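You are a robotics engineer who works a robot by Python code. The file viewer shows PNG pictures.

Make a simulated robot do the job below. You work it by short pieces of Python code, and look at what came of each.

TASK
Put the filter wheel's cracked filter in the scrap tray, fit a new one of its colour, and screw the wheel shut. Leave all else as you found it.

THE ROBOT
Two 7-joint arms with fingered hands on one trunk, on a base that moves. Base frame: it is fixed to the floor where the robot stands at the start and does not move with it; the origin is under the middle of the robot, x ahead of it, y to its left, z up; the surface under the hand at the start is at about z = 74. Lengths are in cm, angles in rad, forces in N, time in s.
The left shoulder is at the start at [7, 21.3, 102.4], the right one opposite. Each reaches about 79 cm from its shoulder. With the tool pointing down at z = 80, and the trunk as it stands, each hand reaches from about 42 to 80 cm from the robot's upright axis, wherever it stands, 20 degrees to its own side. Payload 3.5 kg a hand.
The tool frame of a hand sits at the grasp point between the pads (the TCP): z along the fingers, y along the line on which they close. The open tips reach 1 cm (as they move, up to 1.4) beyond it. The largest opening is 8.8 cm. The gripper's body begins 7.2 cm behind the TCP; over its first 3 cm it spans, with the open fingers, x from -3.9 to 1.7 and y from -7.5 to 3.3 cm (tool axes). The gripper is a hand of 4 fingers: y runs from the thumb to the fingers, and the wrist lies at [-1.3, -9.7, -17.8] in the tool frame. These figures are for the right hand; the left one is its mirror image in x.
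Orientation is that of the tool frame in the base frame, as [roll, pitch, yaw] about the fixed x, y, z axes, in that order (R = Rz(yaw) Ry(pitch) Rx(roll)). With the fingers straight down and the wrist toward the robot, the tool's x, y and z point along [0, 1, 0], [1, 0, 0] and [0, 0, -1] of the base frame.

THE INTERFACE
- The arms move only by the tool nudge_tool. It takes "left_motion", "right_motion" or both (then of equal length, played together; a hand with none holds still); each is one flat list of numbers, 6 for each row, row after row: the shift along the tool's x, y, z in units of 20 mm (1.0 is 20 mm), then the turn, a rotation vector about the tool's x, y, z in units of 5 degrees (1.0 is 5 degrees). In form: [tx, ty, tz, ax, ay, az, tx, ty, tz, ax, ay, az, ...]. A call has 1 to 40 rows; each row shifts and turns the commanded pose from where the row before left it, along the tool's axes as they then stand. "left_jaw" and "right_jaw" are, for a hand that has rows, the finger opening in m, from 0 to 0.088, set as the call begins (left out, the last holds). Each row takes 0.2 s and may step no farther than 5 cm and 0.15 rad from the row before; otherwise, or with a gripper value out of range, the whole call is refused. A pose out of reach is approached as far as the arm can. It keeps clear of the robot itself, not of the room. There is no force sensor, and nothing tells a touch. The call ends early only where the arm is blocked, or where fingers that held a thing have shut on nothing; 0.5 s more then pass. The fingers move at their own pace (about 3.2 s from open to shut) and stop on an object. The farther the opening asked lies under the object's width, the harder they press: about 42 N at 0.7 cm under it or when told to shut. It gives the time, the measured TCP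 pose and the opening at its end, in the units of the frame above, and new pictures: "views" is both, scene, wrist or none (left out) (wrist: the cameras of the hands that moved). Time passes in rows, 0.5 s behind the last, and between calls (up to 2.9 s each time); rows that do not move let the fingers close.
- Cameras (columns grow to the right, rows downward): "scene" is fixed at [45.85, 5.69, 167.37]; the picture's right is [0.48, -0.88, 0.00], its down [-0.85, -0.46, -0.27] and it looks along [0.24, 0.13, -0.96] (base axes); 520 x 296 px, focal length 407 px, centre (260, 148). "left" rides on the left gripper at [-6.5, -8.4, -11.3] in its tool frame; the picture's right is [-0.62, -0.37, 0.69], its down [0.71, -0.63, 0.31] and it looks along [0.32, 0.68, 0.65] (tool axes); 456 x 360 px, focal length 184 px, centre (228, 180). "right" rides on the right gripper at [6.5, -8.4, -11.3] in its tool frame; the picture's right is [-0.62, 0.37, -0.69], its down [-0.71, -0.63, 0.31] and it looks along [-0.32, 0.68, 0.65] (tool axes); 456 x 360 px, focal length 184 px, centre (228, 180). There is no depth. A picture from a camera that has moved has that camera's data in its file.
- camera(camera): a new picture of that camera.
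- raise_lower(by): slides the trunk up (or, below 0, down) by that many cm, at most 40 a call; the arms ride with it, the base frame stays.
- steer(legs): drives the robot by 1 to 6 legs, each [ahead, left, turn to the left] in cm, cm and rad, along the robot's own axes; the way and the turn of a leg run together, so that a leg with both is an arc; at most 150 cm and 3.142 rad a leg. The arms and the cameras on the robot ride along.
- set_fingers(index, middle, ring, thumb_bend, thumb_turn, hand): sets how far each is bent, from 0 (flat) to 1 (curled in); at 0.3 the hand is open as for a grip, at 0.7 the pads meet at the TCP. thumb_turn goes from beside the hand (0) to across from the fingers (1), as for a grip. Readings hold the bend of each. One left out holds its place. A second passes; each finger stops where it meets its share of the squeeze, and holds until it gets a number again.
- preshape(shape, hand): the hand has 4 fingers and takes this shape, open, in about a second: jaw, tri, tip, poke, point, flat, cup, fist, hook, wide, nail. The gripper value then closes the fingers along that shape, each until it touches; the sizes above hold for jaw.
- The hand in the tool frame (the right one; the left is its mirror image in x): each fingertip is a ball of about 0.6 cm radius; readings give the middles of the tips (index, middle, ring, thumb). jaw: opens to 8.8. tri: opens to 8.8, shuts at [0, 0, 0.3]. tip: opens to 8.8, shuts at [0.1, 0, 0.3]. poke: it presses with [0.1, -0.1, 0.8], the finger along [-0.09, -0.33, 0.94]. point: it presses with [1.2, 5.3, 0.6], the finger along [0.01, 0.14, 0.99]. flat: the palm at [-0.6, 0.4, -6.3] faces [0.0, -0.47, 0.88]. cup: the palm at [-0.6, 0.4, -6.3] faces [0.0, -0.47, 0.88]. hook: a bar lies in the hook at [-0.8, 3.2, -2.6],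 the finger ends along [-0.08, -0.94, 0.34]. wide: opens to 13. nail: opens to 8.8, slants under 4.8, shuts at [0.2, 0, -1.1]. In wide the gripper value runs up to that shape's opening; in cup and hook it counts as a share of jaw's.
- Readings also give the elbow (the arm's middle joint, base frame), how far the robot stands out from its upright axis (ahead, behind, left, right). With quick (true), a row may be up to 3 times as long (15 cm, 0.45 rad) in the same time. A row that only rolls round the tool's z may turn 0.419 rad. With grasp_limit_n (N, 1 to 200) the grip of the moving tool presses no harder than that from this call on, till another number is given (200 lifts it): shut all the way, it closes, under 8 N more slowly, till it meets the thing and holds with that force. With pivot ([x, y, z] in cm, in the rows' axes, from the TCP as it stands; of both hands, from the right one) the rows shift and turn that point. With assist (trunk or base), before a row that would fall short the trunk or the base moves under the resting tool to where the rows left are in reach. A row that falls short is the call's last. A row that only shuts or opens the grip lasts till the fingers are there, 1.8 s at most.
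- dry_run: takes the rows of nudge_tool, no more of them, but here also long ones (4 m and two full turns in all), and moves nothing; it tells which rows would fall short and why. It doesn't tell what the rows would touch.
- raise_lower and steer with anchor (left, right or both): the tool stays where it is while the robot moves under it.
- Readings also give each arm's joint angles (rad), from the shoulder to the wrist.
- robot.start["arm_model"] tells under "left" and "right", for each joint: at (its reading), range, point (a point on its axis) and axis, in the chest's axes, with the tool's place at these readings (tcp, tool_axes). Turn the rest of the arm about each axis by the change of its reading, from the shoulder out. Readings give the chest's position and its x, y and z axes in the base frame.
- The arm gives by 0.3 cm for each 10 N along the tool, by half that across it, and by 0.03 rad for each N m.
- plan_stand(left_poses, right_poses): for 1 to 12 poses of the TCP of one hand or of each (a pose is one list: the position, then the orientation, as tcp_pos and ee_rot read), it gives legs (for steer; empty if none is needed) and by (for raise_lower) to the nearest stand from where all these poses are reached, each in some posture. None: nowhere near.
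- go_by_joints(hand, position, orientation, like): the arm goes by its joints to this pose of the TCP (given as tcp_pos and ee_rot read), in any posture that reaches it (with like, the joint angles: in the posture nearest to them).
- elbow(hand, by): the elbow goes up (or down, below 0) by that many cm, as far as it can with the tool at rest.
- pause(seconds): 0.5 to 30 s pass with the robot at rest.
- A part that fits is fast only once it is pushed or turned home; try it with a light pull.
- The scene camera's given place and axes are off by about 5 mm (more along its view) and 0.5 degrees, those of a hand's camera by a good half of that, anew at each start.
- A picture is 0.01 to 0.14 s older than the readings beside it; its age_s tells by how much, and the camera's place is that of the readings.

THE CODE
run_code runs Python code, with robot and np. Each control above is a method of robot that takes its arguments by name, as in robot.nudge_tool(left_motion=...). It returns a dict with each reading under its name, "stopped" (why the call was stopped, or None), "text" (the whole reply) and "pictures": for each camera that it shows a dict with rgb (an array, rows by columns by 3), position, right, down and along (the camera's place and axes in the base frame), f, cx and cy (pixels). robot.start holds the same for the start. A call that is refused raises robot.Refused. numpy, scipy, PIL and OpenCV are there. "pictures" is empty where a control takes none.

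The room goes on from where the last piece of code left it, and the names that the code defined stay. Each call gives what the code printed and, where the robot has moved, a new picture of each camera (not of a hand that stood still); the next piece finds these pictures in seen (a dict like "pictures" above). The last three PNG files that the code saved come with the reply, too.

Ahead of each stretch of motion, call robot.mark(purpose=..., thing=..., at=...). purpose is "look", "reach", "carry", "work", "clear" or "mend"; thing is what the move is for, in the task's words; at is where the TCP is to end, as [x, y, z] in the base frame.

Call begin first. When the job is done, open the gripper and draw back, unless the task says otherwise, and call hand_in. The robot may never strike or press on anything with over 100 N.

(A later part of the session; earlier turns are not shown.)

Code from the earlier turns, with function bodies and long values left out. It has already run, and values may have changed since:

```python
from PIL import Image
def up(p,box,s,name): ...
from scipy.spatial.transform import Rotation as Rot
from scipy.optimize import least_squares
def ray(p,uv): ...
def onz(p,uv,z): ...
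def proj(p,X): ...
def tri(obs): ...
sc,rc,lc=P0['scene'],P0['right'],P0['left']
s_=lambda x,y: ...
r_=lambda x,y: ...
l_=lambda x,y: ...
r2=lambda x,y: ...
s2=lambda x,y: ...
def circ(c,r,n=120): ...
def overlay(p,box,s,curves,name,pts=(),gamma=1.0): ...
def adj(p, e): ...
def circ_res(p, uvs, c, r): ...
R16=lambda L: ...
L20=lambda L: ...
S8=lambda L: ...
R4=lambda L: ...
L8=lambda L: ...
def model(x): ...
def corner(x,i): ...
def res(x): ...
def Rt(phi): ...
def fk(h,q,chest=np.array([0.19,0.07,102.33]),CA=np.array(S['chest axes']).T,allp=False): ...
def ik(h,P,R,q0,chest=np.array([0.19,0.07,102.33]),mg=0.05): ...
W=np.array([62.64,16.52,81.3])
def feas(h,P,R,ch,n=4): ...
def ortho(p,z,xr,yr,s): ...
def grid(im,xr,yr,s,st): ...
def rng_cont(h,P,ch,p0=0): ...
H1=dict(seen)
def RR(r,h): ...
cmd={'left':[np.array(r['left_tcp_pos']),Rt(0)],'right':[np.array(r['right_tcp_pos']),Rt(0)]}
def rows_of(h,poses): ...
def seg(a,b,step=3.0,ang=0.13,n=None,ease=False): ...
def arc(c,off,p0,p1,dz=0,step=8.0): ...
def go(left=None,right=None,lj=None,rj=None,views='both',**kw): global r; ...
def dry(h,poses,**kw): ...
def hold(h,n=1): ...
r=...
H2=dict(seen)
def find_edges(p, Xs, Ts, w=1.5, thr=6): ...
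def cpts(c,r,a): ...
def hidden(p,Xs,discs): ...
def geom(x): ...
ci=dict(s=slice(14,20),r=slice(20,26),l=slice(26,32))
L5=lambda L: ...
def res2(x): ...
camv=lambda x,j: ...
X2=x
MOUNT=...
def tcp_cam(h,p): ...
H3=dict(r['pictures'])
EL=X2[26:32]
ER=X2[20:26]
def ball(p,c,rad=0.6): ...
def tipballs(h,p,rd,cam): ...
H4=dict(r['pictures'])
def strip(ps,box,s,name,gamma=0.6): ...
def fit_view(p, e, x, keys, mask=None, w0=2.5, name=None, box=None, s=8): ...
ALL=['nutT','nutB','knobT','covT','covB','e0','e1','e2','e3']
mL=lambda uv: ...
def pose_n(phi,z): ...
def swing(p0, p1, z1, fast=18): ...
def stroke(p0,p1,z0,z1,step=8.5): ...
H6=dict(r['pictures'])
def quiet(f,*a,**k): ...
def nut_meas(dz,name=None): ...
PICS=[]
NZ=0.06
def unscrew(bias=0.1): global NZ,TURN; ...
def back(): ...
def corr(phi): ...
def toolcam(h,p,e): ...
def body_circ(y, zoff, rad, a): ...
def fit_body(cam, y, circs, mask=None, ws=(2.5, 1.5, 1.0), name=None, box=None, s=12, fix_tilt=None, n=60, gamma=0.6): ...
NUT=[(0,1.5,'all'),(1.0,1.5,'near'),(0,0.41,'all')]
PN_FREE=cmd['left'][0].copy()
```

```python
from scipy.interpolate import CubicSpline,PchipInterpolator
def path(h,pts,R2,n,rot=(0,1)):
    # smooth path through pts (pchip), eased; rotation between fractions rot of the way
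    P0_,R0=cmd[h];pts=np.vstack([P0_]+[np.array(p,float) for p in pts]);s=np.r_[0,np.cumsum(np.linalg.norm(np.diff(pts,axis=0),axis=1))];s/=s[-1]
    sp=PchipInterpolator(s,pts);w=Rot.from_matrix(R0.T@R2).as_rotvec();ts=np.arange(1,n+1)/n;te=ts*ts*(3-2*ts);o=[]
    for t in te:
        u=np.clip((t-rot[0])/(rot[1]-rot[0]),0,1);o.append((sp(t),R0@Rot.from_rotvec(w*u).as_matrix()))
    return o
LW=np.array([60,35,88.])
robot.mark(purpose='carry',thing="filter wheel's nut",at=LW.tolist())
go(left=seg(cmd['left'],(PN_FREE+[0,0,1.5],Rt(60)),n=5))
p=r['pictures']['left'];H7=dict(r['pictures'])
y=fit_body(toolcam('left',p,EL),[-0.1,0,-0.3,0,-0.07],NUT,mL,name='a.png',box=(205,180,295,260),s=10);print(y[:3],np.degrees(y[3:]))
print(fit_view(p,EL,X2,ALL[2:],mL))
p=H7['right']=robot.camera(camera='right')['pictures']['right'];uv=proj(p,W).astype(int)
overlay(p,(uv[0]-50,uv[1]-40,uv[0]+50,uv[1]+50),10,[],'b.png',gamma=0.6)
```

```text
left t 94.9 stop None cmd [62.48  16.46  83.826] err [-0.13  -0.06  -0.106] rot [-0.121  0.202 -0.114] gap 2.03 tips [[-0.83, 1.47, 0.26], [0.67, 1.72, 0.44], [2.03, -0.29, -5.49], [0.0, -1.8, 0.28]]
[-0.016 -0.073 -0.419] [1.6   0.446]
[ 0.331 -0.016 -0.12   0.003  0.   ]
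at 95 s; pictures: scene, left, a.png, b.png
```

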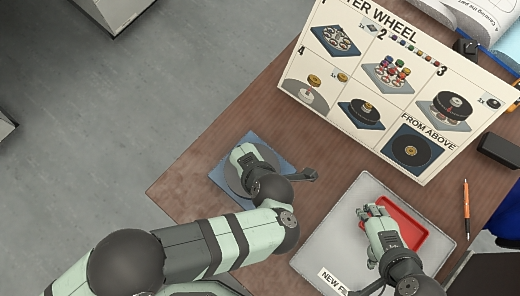

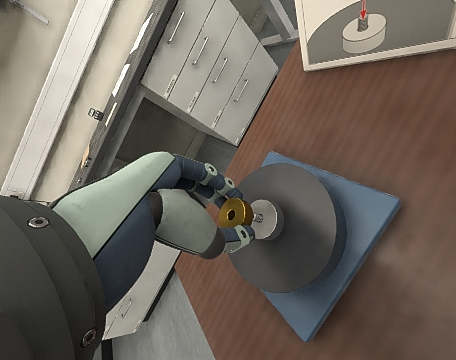

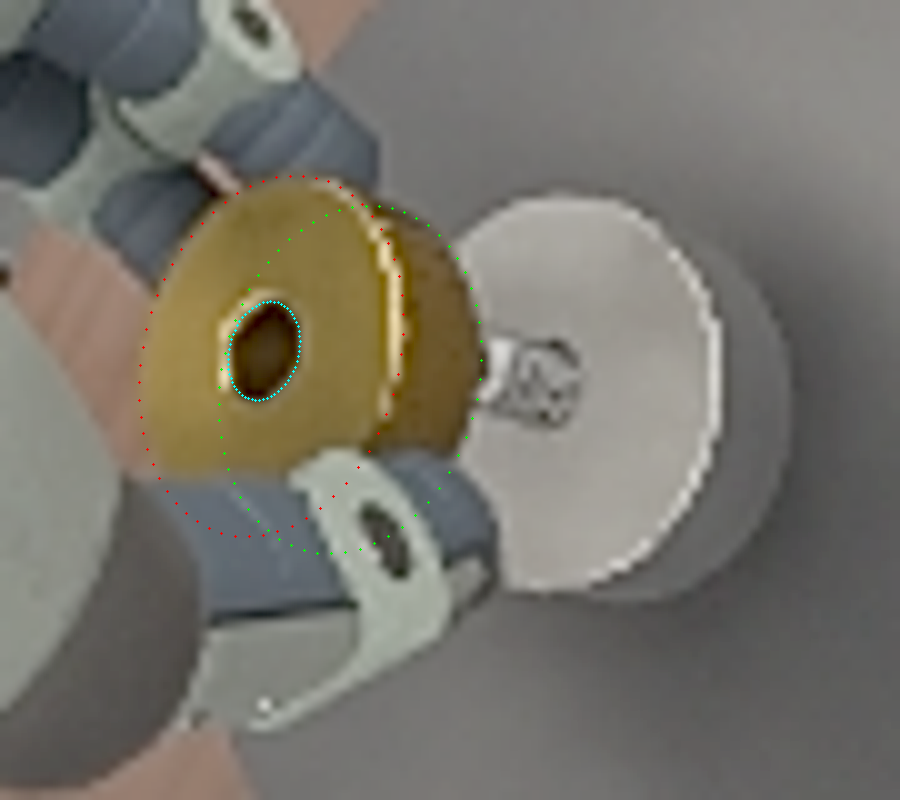

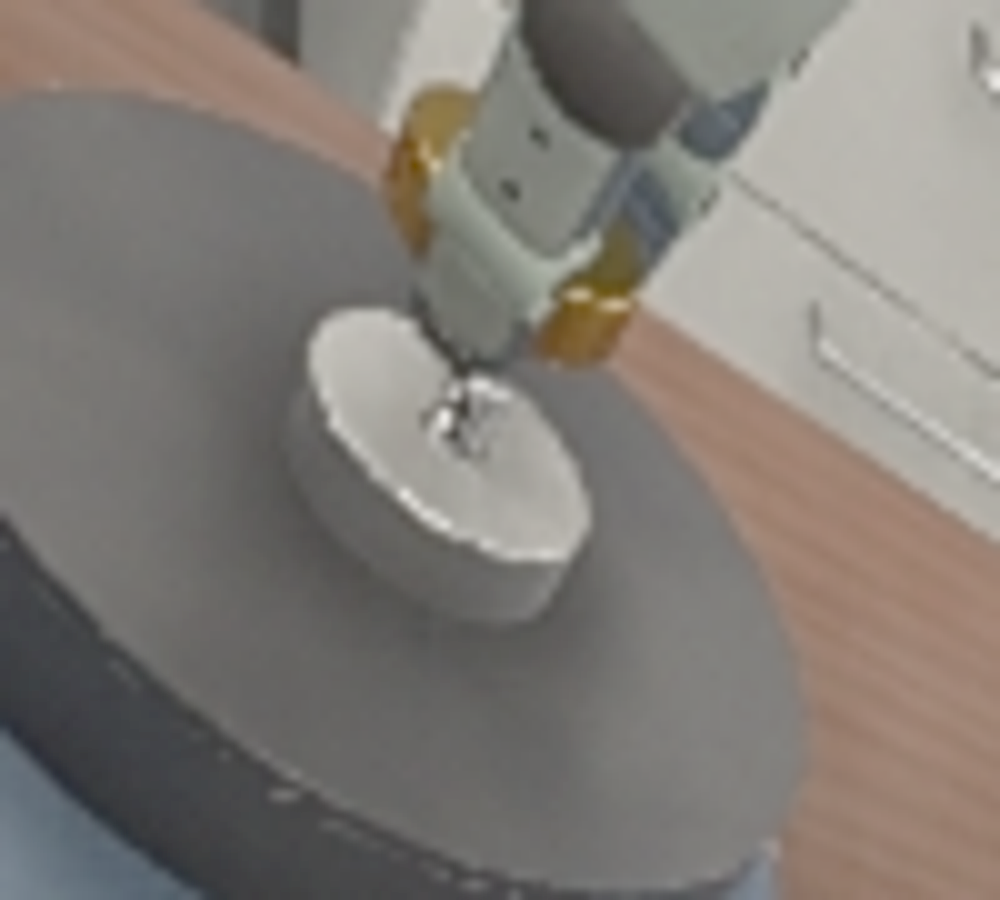

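```python
print(tcp_cam('left',H7['left'])[0])
cmd['right'][0]=cmd['right'][0]+[-0.3,0,0.05]
pl=path('left',[cmd['left'][0]+[0,0.5,1.8],LW],Rt(-10),16)
KH=np.array([62.56,16.42,84.3])
pr=hold('right',8)+path('right',[[62.2,12,86.5],KH],Rt(35),14)
d1=dry('left',pl);d2=dry('right',pr)
```

```text
[62.544 16.43  83.784]
every row is in reach
left fingertips at the last pose, as now bent (base frame): [[61.2, 34.0, 87.7], [61.7, 35.4, 87.6], [60.0, 37.2, 93.5], [58.1, 35.4, 87.7]]
right hand would fall short: row 15, 16, 17, 18, 19, 20, 21, 22 (row 15: the arm would meet the other arm; short by 2.8 cm and 0.0 rad; the last pose is in reach with the trunk moved by 15.0 cm; with assist the robot looks for a place from which the rows are in reach)
right fingertips at the last pose, as now bent (base frame): [[66.3, 19.6, 84.1], [67.2, 18.5, 84.0], [68.0, 17.4, 84.3], [58.5, 13.5, 84.2]]
at 95 s; pictures: scene
```

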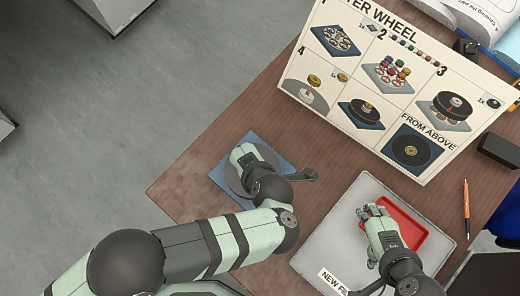

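```python
go(left=pl)
H8=dict(r['pictures'])
robot.mark(purpose='reach',thing="filter wheel's cover",at=[62.56,16.42,80.15])
robot.preshape(shape='tri',hand='right')
pr=path('right',[[62.2,12,86.5],KH],Rt(35),14)
d2=dry('right',pr)
if 'fall short' not in d2['text']:
    go(right=pr,rj=5.4)
    H9=dict(r['pictures']);H9['left']=robot.camera(camera='left')['pictures']['left']
    mR=lambda uv:mL(np.stack([456-uv[:,0],uv[:,1]],1))
    print(tcp_cam('right',H9['right'])[0],fit_view(H9['right'],ER,X2,ALL[2:],None,w0=4,name='a.png',box=(60,140,280,340),s=5))
    overlay(H9['left'],(300,0,456,180),6,[],'b.png',gamma=0.7)
```

```text
left t 98.5 stop None cmd [60. 35. 88.] err [-0.31  0.08  0.  ] rot [-0.256  0.196 -0.13 ] gap 2.03 tips [[-0.83, 1.47, 0.26], [0.67, 1.72, 0.44], [2.03, -0.29, -5.49], [0.0, -1.8, 0.28]]
every row is in reach
right fingertips at the last pose, as now bent (base frame): [[66.2, 19.8, 84.1], [67.1, 18.7, 84.0], [63.3, 14.3, 88.5], [58.5, 13.5, 84.2]]
right t 103.2 stop None cmd [62.56 16.42 84.3 ] err [ 0.1  -0.05 -0.04] rot [0.113 0.038 0.077] gap 5.39 tips [[0.72, 3.3, 0.33], [-0.72, 3.32, 0.34], [-2.08, -0.56, -4.62], [-0.01, -3.41, 0.33]]
[62.728 16.366 84.179] [ 0.011  0.034 -0.191 -0.     0.   ]
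at 103 s; pictures: scene, right, left, a.png, b.png
```

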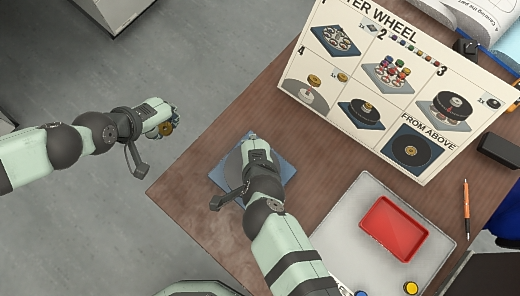

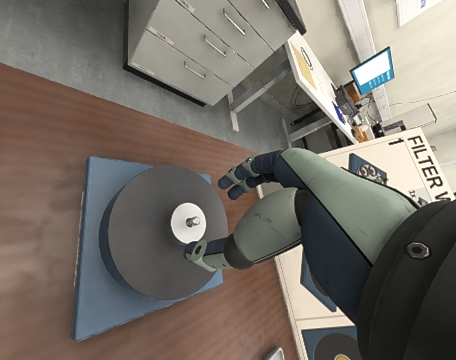

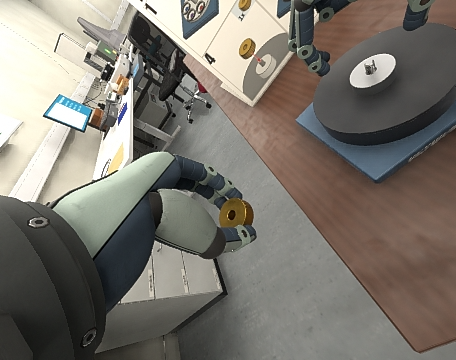

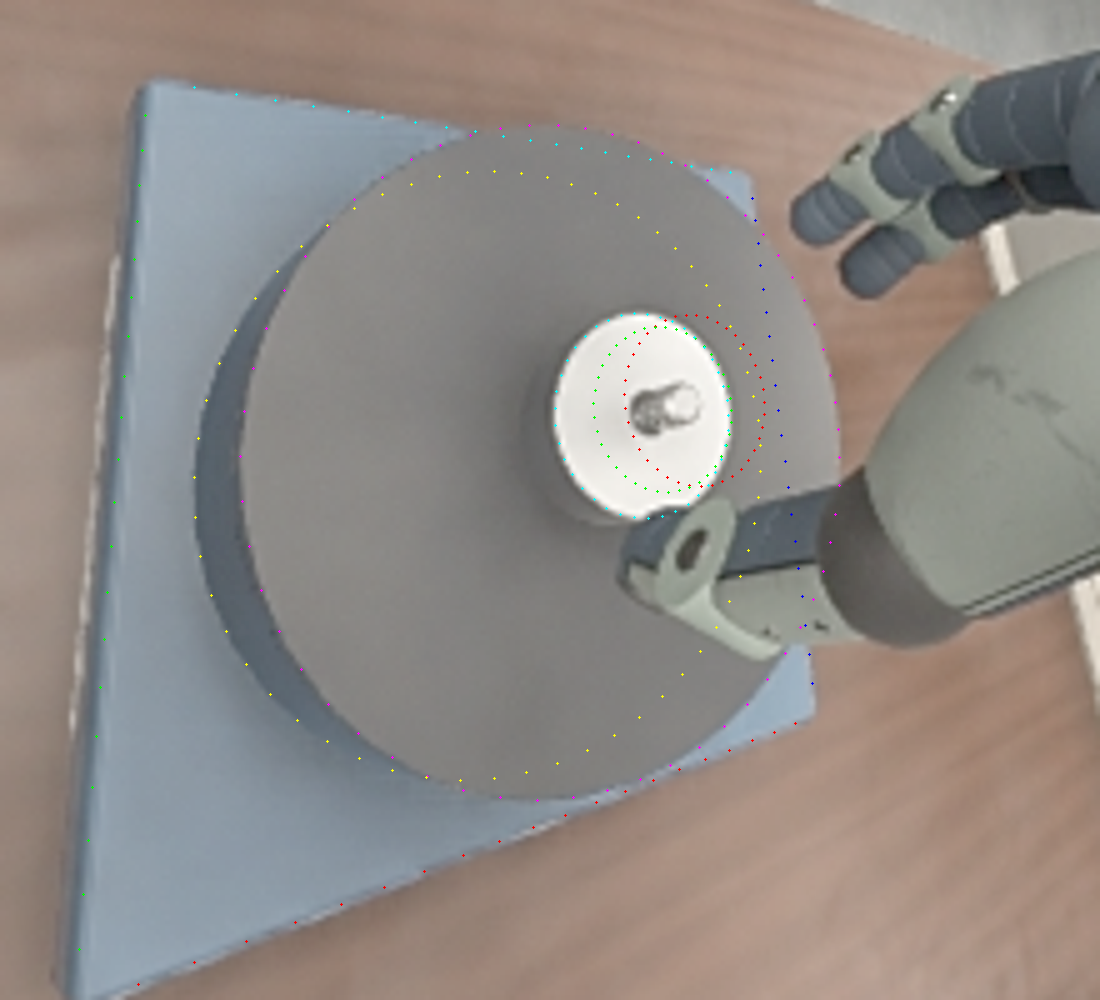

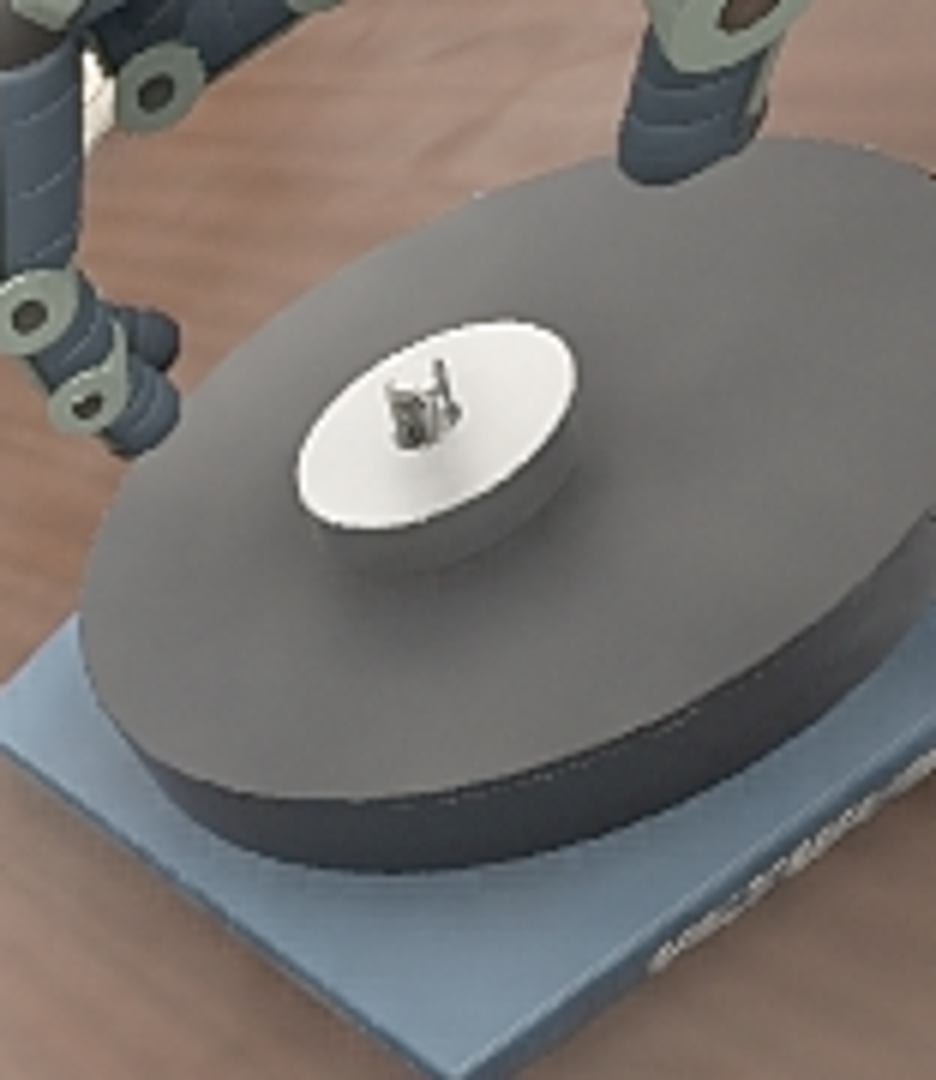

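```python
V=[('s',sc,0),('r',rc,0),('l',lc,0),('l',H1['left'],0),('l',H2['left'],0),('r',H1['right'],0),('r',H6['right'],None),('r',H7['right'],None),('r',H9['right'],None),('l',H8['left'],None),('l',H9['left'],None),('l',H3['left'],0),('l',H4['left'],0),('l',H7['left'],None),('l',H6['left'],0.0625)]+[('l',p,T/360*0.125) for T,p in PICS[:-1]]
x=np.r_[X2[:32],np.zeros(6*len(V))]
def camV(x,j):
    q=adj(V[j][1],x[ci[V[j][0]]]);e=x[32+6*j:38+6*j];q=adj(q,np.r_[0,0,0,e[3:]]);q['position']=q['position']+e[:3];return q
for j,(c,p,nz) in enumerate(V):
    if j>5:
        y=fit_view(p,x[ci[c]],X2,ALL[2:],mL if c=='l' else None);x[32+6*j:35+6*j]=-y[:3]
from scipy.sparse import lil_matrix
for it in range(2):
    G=geom(x);M=model(x);E=[]
    for j in range(len(V)):
        cam=camV(x,j);nz=V[j][2]
        for k,(Xs,Ts) in G.items():
            dz=0
            if k.startswith('nut'):
                if nz is None:continue
                dz=nz
            Xs=Xs+[0,0,dz]
            v=~hidden(cam,Xs,[(np.array(M[m][0])+[0,0,(nz or 0) if m[:3]=='nut' else 0],M[m][1]) for m in M if m!='knobB' and not(nz is None and m[:3]=='nut')])
            if V[j][0]=='l':v&=~mL(proj(cam,Xs))
            vis=np.where(v)[0]
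            if len(vis)==0:continue
            idx,uv,n=find_edges(cam,Xs[vis],Ts[vis],1.2)
            if len(idx):E.append((j,k,vis[idx],uv,n,dz))
    def res4(x):
        G=geom(x);cams=[camV(x,j) for j in range(len(V))];o=[]
        for j,k,idx,uv,n,dz in E:
            e=((proj(cams[j],G[k][0][idx]+[0,0,dz])-uv)*n).sum(1)/(0.4 if k[0]!='e' else 1.0);o.append(np.sign(e)*np.sqrt(np.log1p(e*e)))
        o+=[x[14:17]/0.4,x[17:20]/0.006,x[20:23]/0.2,x[23:26]/0.004,x[26:29]/0.2,x[29:32]/0.004,[x[7]-x[8]],(x[32:].reshape(-1,6)/[.08,.08,.08,.0015,.0015,.0015]).ravel()]
        return np.concatenate(o)
    f=least_squares(res4,x,max_nfev=12,x_scale='jac');x=f.x
    print(x[:14],np.sqrt(np.mean(f.fun**2)))
X3=x[:32].copy();print(x[14:32].reshape(-1,6)*[1,1,1,57,57,57]);print(np.sqrt(np.diag(np.linalg.inv(f.jac.T@f.jac)))[:32]);print(x[32:].reshape(-1,6).std(0))
cam=adj(H9['right'],X3[20:26])
overlay(cam,(170,165,260,275),9,tipballs('right',H9['right'],r,cam),'a.png',gamma=0.8)
cam=adj(H9['left'],X3[26:32])
overlay(cam,(300,0,456,110),7,tipballs('right',H9['right'],r,cam),'b.png',gamma=0.8)
```

```text
[62.699 16.383 81.856  1.516 80.852 80.231  1.913 78.873 78.873  6.338 75.81  75.608 10.403  0.564] 0.525631935071729
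[62.698 16.383 81.859  1.517 80.854 80.233  1.914 78.874 78.874  6.34  75.813 75.637 10.393  0.566] 0.5300092398921229
[[ 0.327 -0.202 -0.058  0.049  0.045 -0.253]
 [ 0.08  -0.067  0.41  -0.204  0.157  0.001]
 [ 0.114 -0.078 -0.348  0.196  0.048  0.086]]
[0.019 0.019 0.142 0.004 0.142 0.143 0.004 1.01  0.143 0.01  0.145 0.145 0.017 0.002 0.294 0.276 0.216 0.003 0.003 0.005 0.105 0.071 0.099 0.002
 0.001 0.002 0.098 0.05  0.091 0.001 0.001 0.001]
[0.035 0.042 0.058 0.001 0.    0.001]
at 103 s; pictures: a.png, b.png
```

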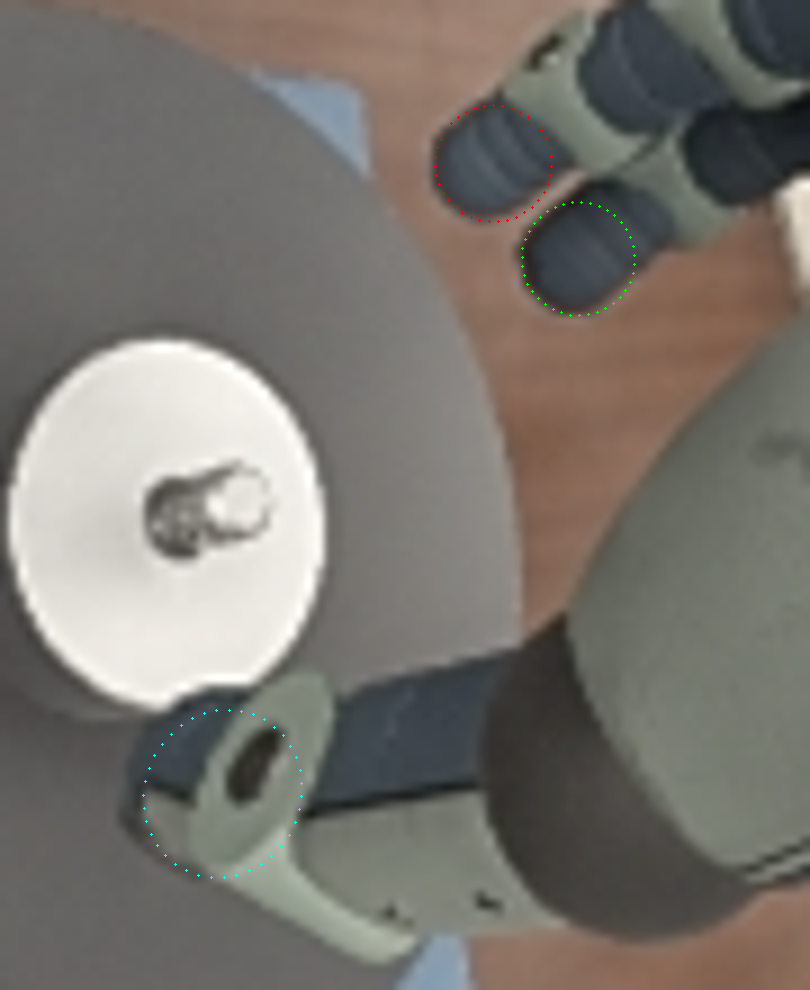

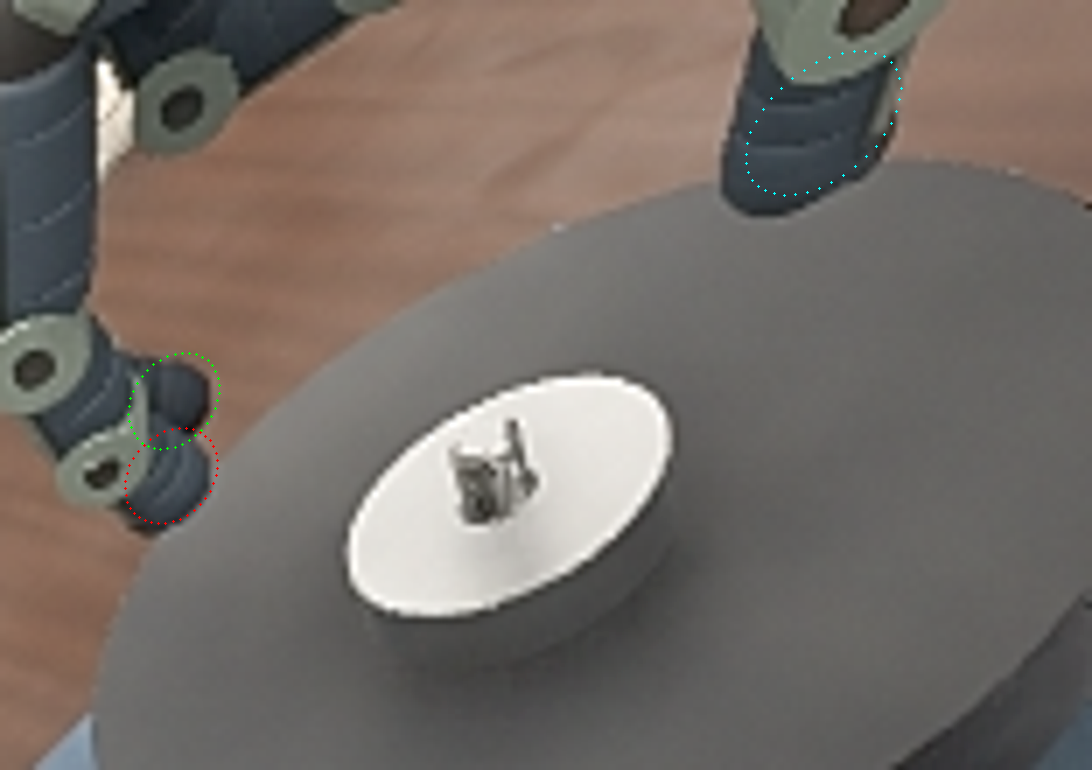

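```python
X2old=X2;X2=X3;ES,ER,EL=X3[14:20],X3[20:26],X3[26:32];WC=X3[:2].copy()
def true_tcp(h,p,keys=ALL[2:],**k):
    y=fit_view(p,EL if h=='left' else ER,X2,keys,mL if h=='left' else mR,**k);return tcp_cam(h,p)[0]-y[:3]
T=true_tcp('right',H9['right']);print(T,T-cmd['right'][0])
print('table corner',tri([(adj(sc,ES),(145.5,193)),(adj(lc,EL),(324,204))]))
c1=adj(H1['left'],EL)
for z in (74.4,74.6,74.8,75): print(z,(proj(c1,np.r_[corner(X2,3)[:2],z])-[336,0])*8)
KG=np.r_[WC,80.15]-(T-cmd['right'][0])
go(right=seg(cmd['right'],(KG,Rt(35)),n=6,ease=True),views='wrist')
H10=dict(r['pictures']);T=true_tcp('right',H10['right']);print(T)
if np.linalg.norm(T-np.r_[WC,80.15])<0.25:
    go(right=hold('right',2),rj=2.2,grasp_limit_n=18)
    H11=dict(r['pictures']);print(true_tcp('right',H11['right'],name='a.png',box=(60,140,280,340),s=5))
    H11['left']=robot.camera(camera='left')['pictures']['left'];overlay(H11['left'],(300,0,456,180),6,[],'b.png',gamma=0.7)
```

```text
[62.742 16.39  84.248] [ 0.182 -0.03  -0.052]
table corner (array([46.853, 35.952, 73.746]), [array([0.134, 0.195]), array([-0.371,  0.045])])
74.4 [574.378 805.748]
74.6 [573.856 799.476]
74.8 [573.329 793.143]
75 [572.796 786.75 ]
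right t 104.7 stop None cmd [62.516 16.413 80.202] err [ 0.144 -0.083 -0.012] rot [0.041 0.141 0.077] gap 5.39 tips [[0.72, 3.3, 0.33], [-0.72, 3.32, 0.34], [-2.08, -0.56, -4.62], [-0.01, -3.41, 0.33]]
[62.687 16.2   80.199]
right t 106.4 stop None cmd [62.516 16.413 80.202] err [ 0.164 -0.073 -0.012] rot [0.113 0.038 0.077] gap 2.99 tips [[0.84, 2.07, 0.34], [-0.79, 2.0, 0.29], [-2.17, -0.6, -5.2], [-0.03, -2.19, 0.2]]
[62.724 16.254 80.214]
at 106 s; pictures: scene, right, a.png, b.png
```

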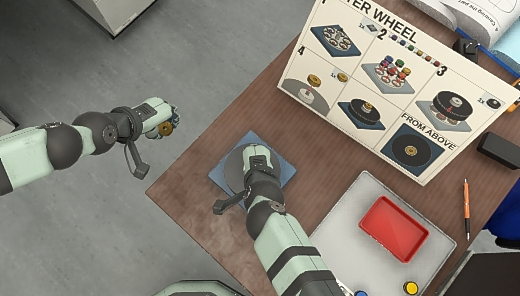

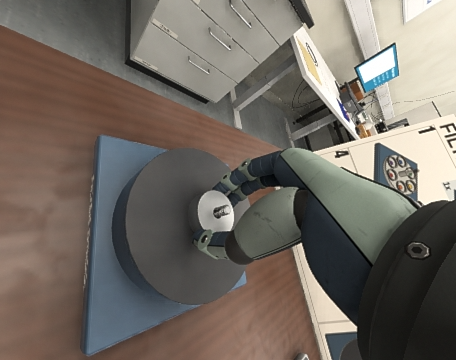

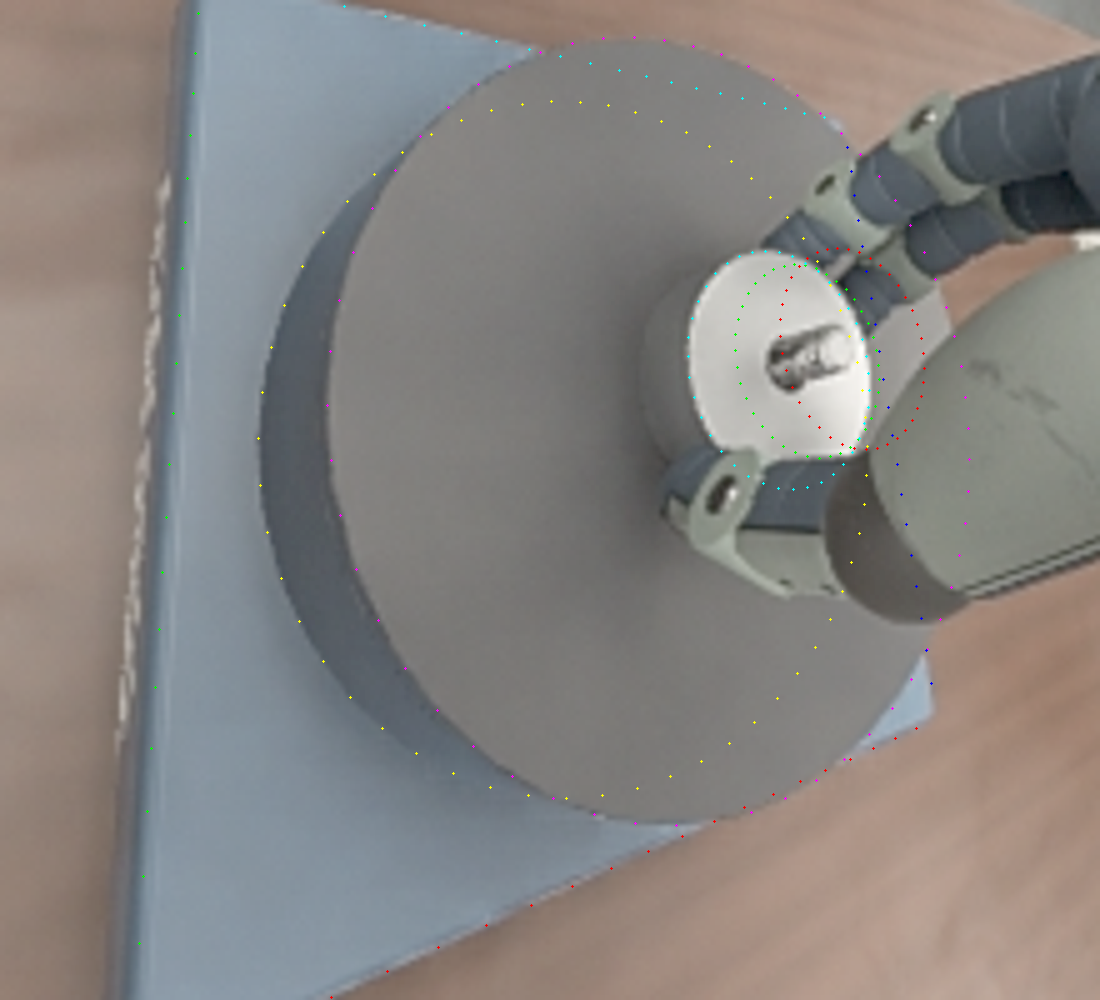

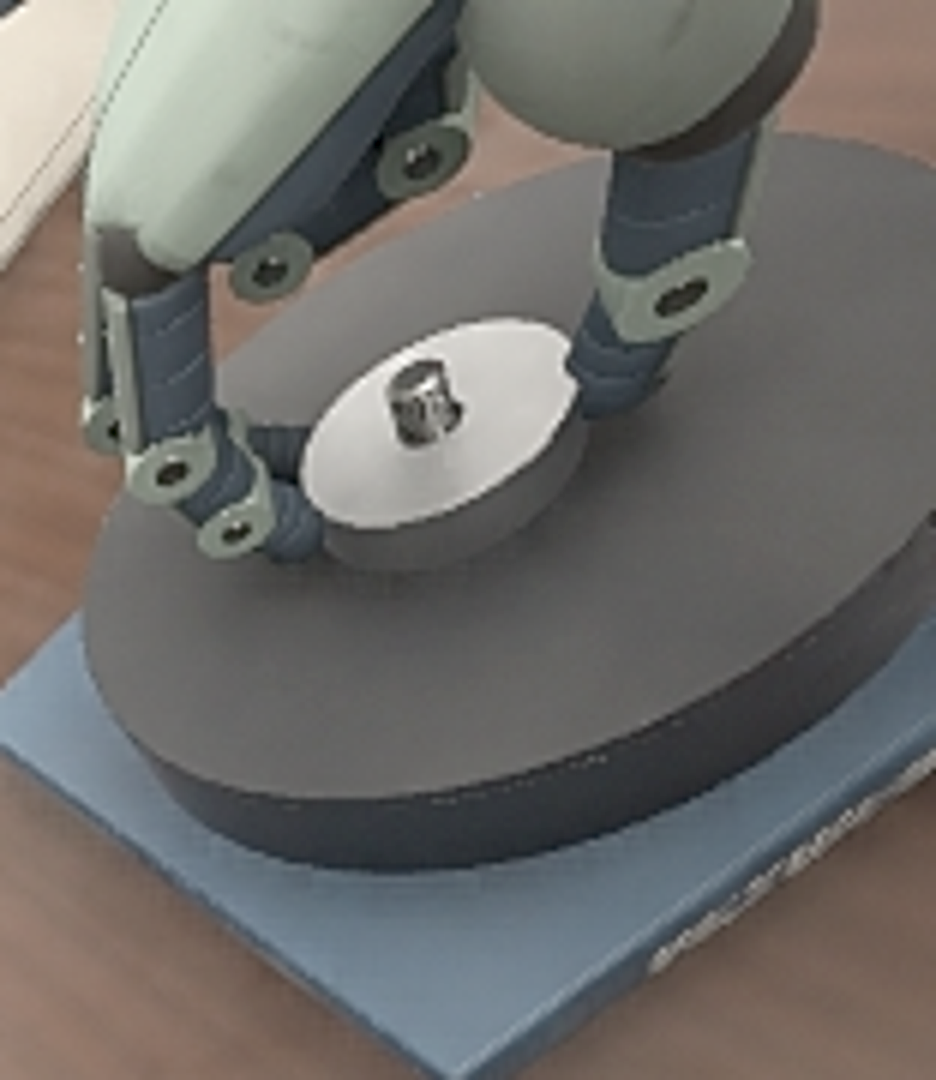

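```python
CP=np.array([46.5,8.0])
robot.mark(purpose='carry',thing="filter wheel's cover",at=[46.5,8,78.85])
ps=[(KG+[0,0.1,dz],Rt(35)) for dz in (0.2,0.5,1.0,1.6,2.3,3.1,4.0,5.0,6.0,6.8,7.2)]
go(right=ps)
H12=dict(r['pictures']);H12['left']=robot.camera(camera='left')['pictures']['left']
COV=[(0,1.914,'all'),(1.359,6.34,'all'),(4.42,6.34,'near')]
for H in (H11,H12):
    y=fit_body(toolcam('right',H['right'],ER),[0,0,0,0,0],COV,mR,name='a.png',box=(60,130,280,340),s=5,n=100);print(y[:3],np.degrees(y[3:]))
overlay(H12['left'],(286,0,456,190),6,[],'b.png',gamma=0.7)
```

```text
right t 109.2 stop None cmd [62.516 16.513 87.402] err [ 0.064 -0.193 -0.172] rot [0.041 0.141 0.077] gap 2.9 tips [[0.65, 2.11, 0.28], [-0.72, 1.95, 0.3], [-2.07, -0.29, -5.61], [0.05, -2.2, 0.21]]
[ 0.115  0.066 -0.021] [ 0.185 -0.153]
[ 0.156  0.048 -0.024] [ 0.094 -1.28 ]
at 109 s; pictures: scene, right, a.png, b.png
```

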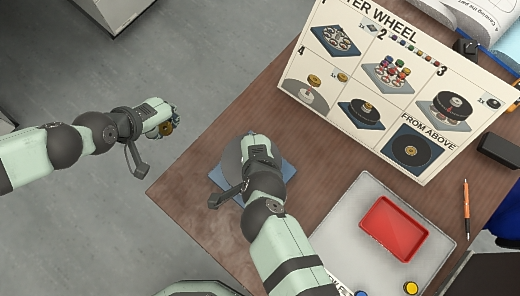

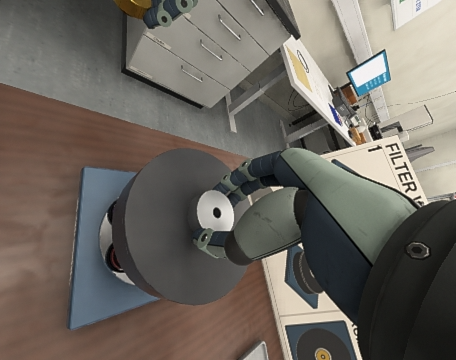

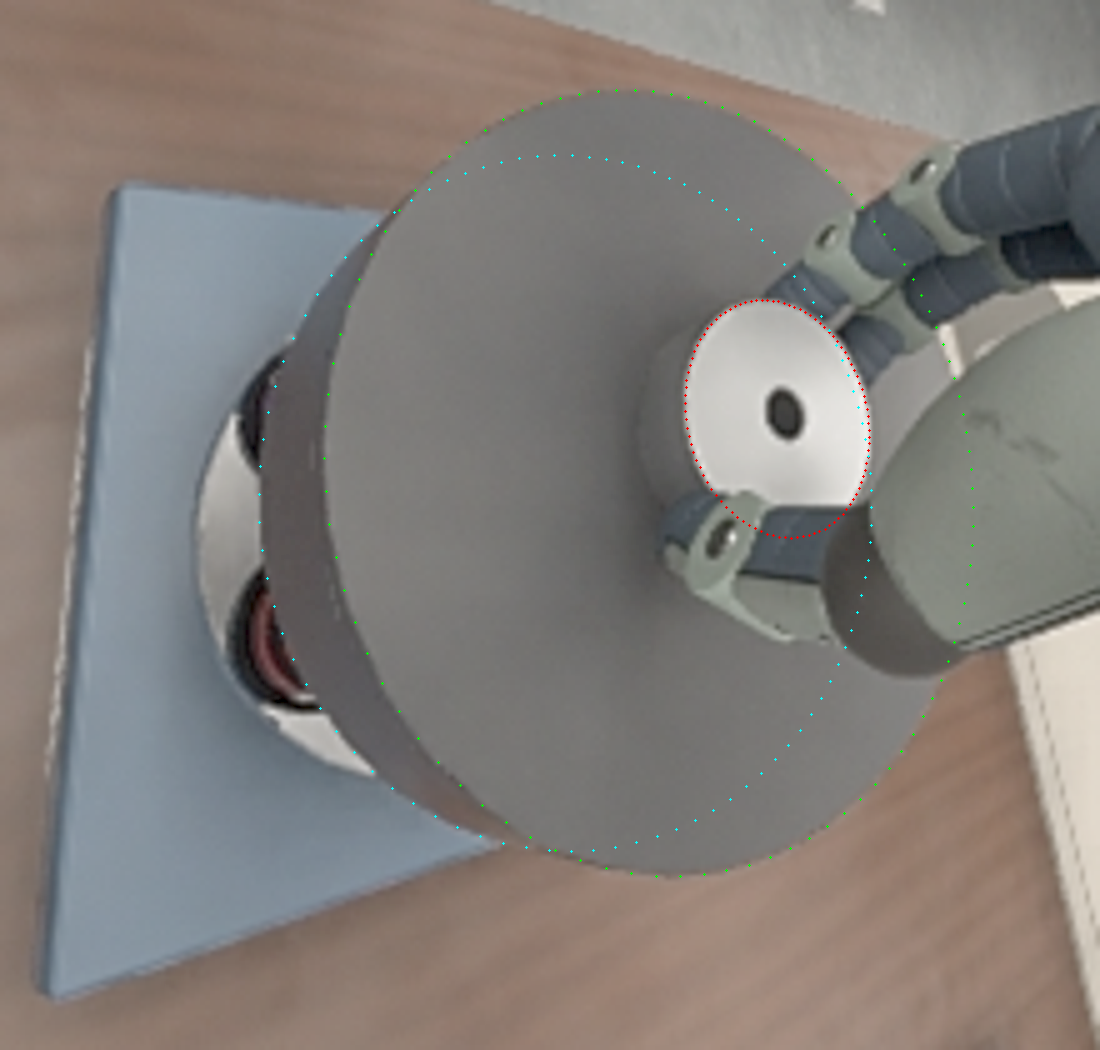

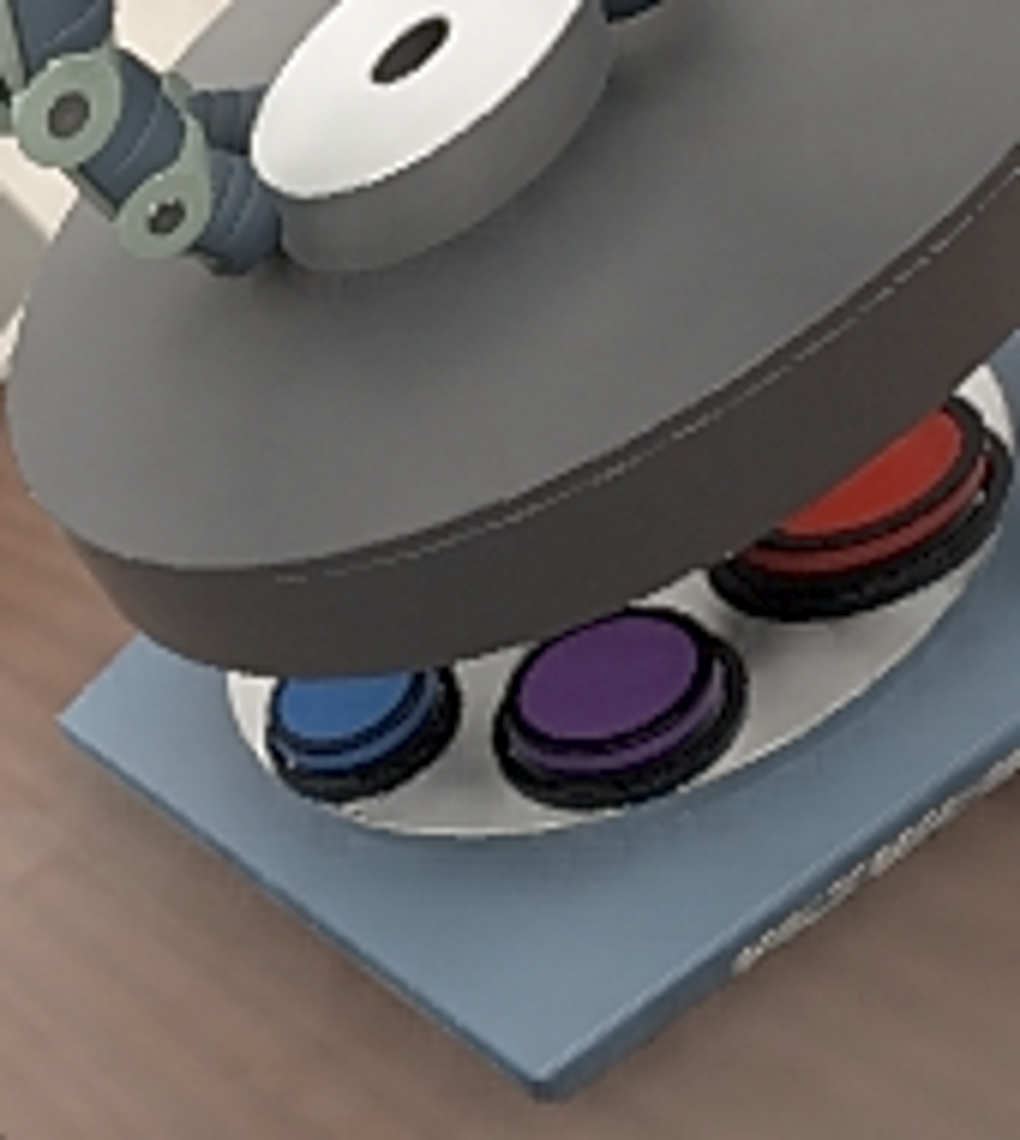

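```python
ps=path('right',[[54,12,87.2],[47.3,8.5,84.5],[46.4,8.1,81],[46.4,8.1,79.3]],Rt(55),16,rot=(0,0.8))+[(np.array([46.4,8.1,z]),Rt(55)) for z in (79.05,78.85)]
d=dry('right',ps)
if 'fall short' not in d['text']:
    go(right=ps)
    H13=dict(r['pictures']);H13['left']=robot.camera(camera='left')['pictures']['left']
    y=fit_body(toolcam('right',H13['right'],ER),[0,0,0,0,0],COV,mR,name='a.png',box=(60,130,280,340),s=4,n=100);print(y[:3],np.degrees(y[3:]),tcp_cam('right',H13['right'])[0])
    overlay(H13['left'],(296,20,456,170),7,[],'b.png',gamma=0.7)
    overlay(H13['scene'],(205,128,300,222),10,[],'c.png',gamma=0.8)
```

```text
every row is in reach
right fingertips at the last pose, as now bent (base frame): [[47.1, 10.1, 78.5], [48.2, 9.3, 78.5], [48.0, 6.6, 84.4], [45.1, 6.3, 78.6]]
right t 113.2 stop None cmd [46.4   8.1  78.85] err [ 0.02 -0.08  0.01] rot [ 0.005  0.066 -0.156] gap 2.89 tips [[0.65, 2.11, 0.28], [-0.75, 2.01, 0.31], [-2.07, -0.29, -5.61], [0.05, -2.2, 0.21]]
[ 0.14   0.096 -0.022] [ 0.664 -1.023] [46.36   7.88  78.858]
at 113 s; pictures: scene, right, a.png, b.png, c.png
```

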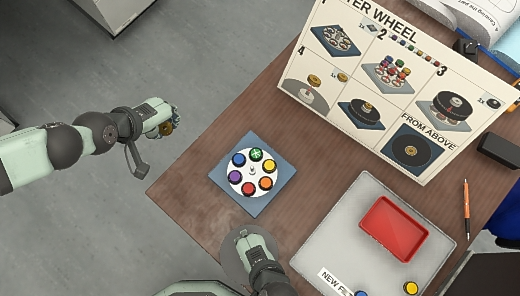

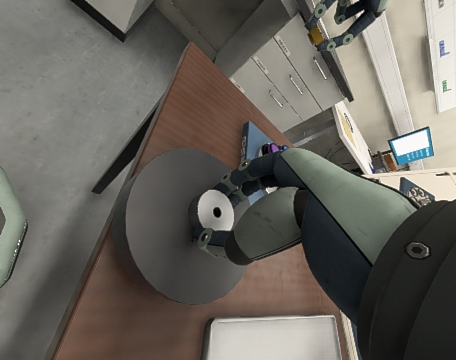

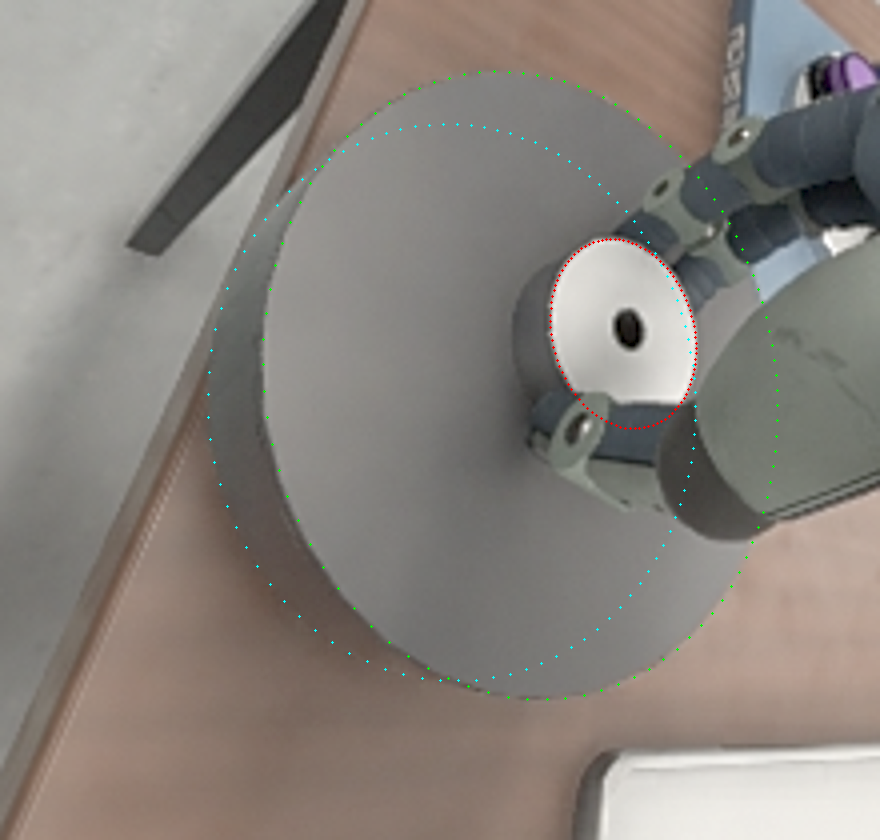

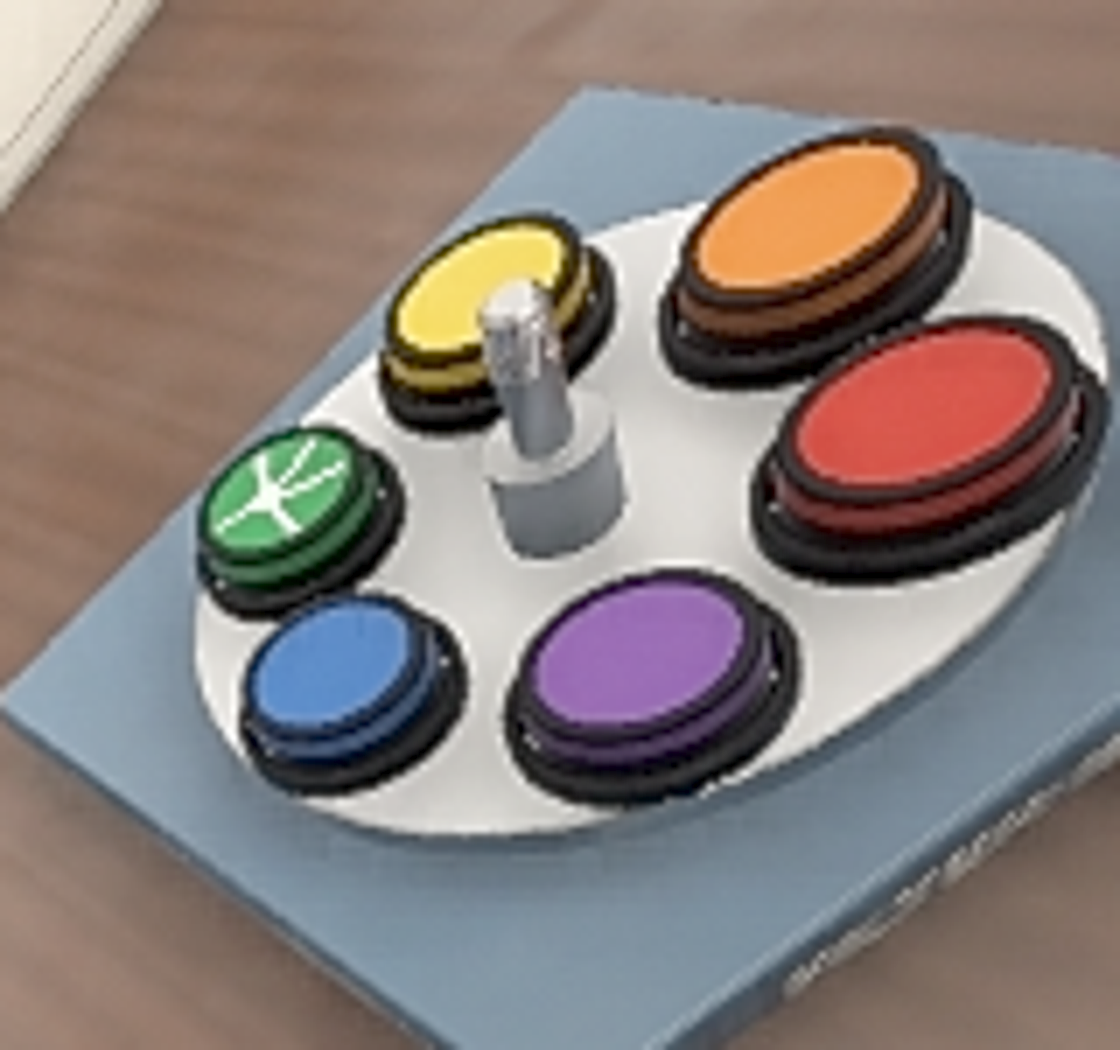

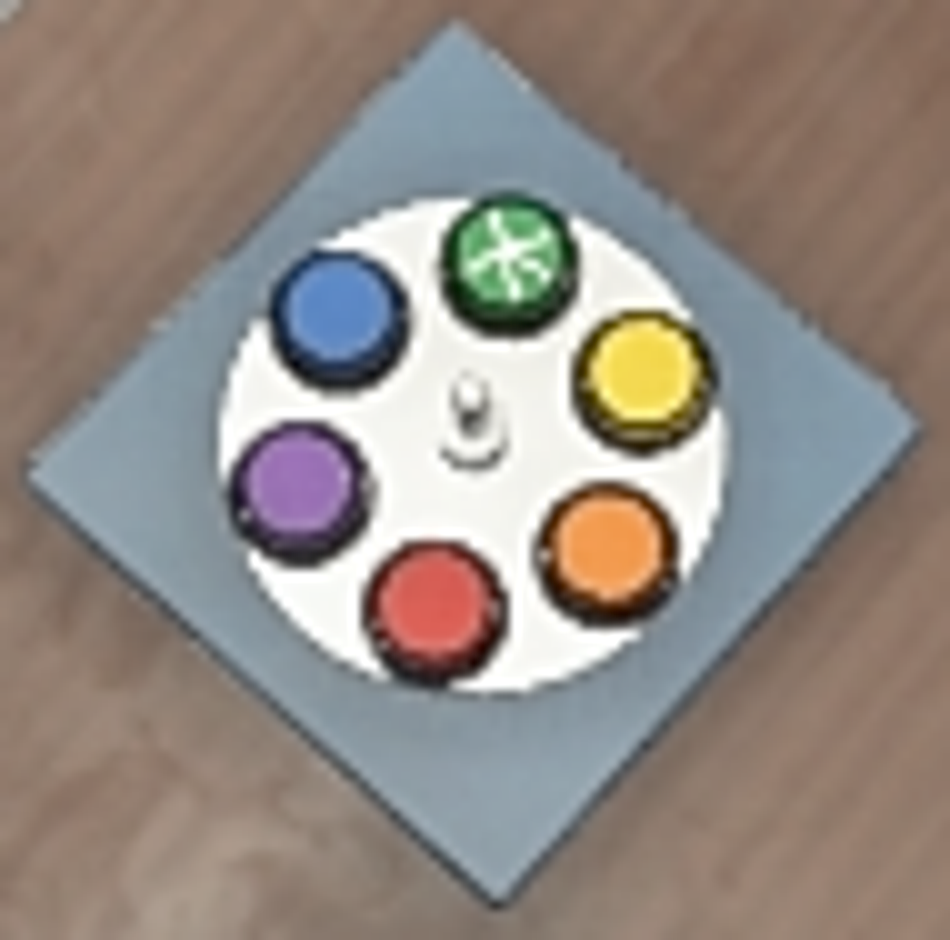

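```python
def tile(items,name,gamma=0.8):
    ims=[]
    for p,c,hw,s in items:
        box=(c[0]-hw,c[1]-hw,c[0]+hw,c[1]+hw);ims.append(np.array(Image.fromarray(p['rgb']).crop(box).resize((2*hw*s,2*hw*s),Image.BICUBIC)))
    Image.fromarray((255*(np.hstack(ims)/255.)**gamma).astype('u1')).save(name)
tile([(H13['right'],(191,45),15,10),(H13['left'],(422,345),15,10),(H1['left'],(412,198),15,10),(lc,(326,202),15,10),(H13['scene'],(148,193),15,10)],'a.png')
cam=adj(H13['right'],ER)
ed=lambda z:np.array([np.r_[(corner(X2,2)+(corner(X2,3)-corner(X2,2))*t)[:2],z] for t in np.linspace(0,1,40)])
overlay(cam,(220,110,300,190),11,[ed(75.64),ed(74.45),ed(74.0)],'b.png',gamma=0.7)
cl=adj(H13['left'],EL);cs=adj(H13['scene'],ES)
l7=lambda x,y:np.array([296+x/7,20+y/7]);s10=lambda x,y:np.array([205+x/10,128+y/10])
FT={}
for n,a,b in [('green',(508,254),(282,491)),('blue',(336,310),(335,665)),('purple',(297,482),(638,655)),('red',(434,603),(922,408)),('orange',(606,545),(805,215)),('yellow',(643,370),(482,290)),('stud',(470,388),(513,303))]:
    X,e=tri([(cs,s10(*a)),(cl,l7(*b))]);FT[n]=X;print(n,X,np.hypot(*(X[:2]-WC)),np.degrees(np.arctan2(*(X[:2]-WC)[::-1])),e)
```

```text
green [66.544 17.594 78.095] 4.032312885365372 17.479684308076624 [array([0.041, 0.081]), array([-0.202,  0.058])]
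blue [63.519 20.373 78.07 ] 4.074280254312317 78.38322799612399 [array([0.037, 0.088]), array([-0.234,  0.047])]
purple [59.64  19.176 78.076] 4.141645921341715 137.59310255445843 [array([0.013, 0.107]), array([-0.347,  0.022])]
red [58.753 15.161 78.055] 4.129999448963468 -162.79422291187856 [array([0.016, 0.024]), array([-0.126,  0.018])]
orange [61.739 12.436 78.154] 4.061529682825946 -103.66176951823368 [array([ 0.027, -0.026]), array([0.038, 0.002])]
yellow [65.661 13.623 78.042] 4.0489296107626505 -42.97027850176146 [array([0.029, 0.065]), array([-0.186,  0.051])]
stud [62.719 16.388 81.43 ] 0.021333007397237837 15.428074888247332 [array([0.028, 0.267]), array([-0.769,  0.17 ])]
at 113 s; pictures: a.png, b.png
```

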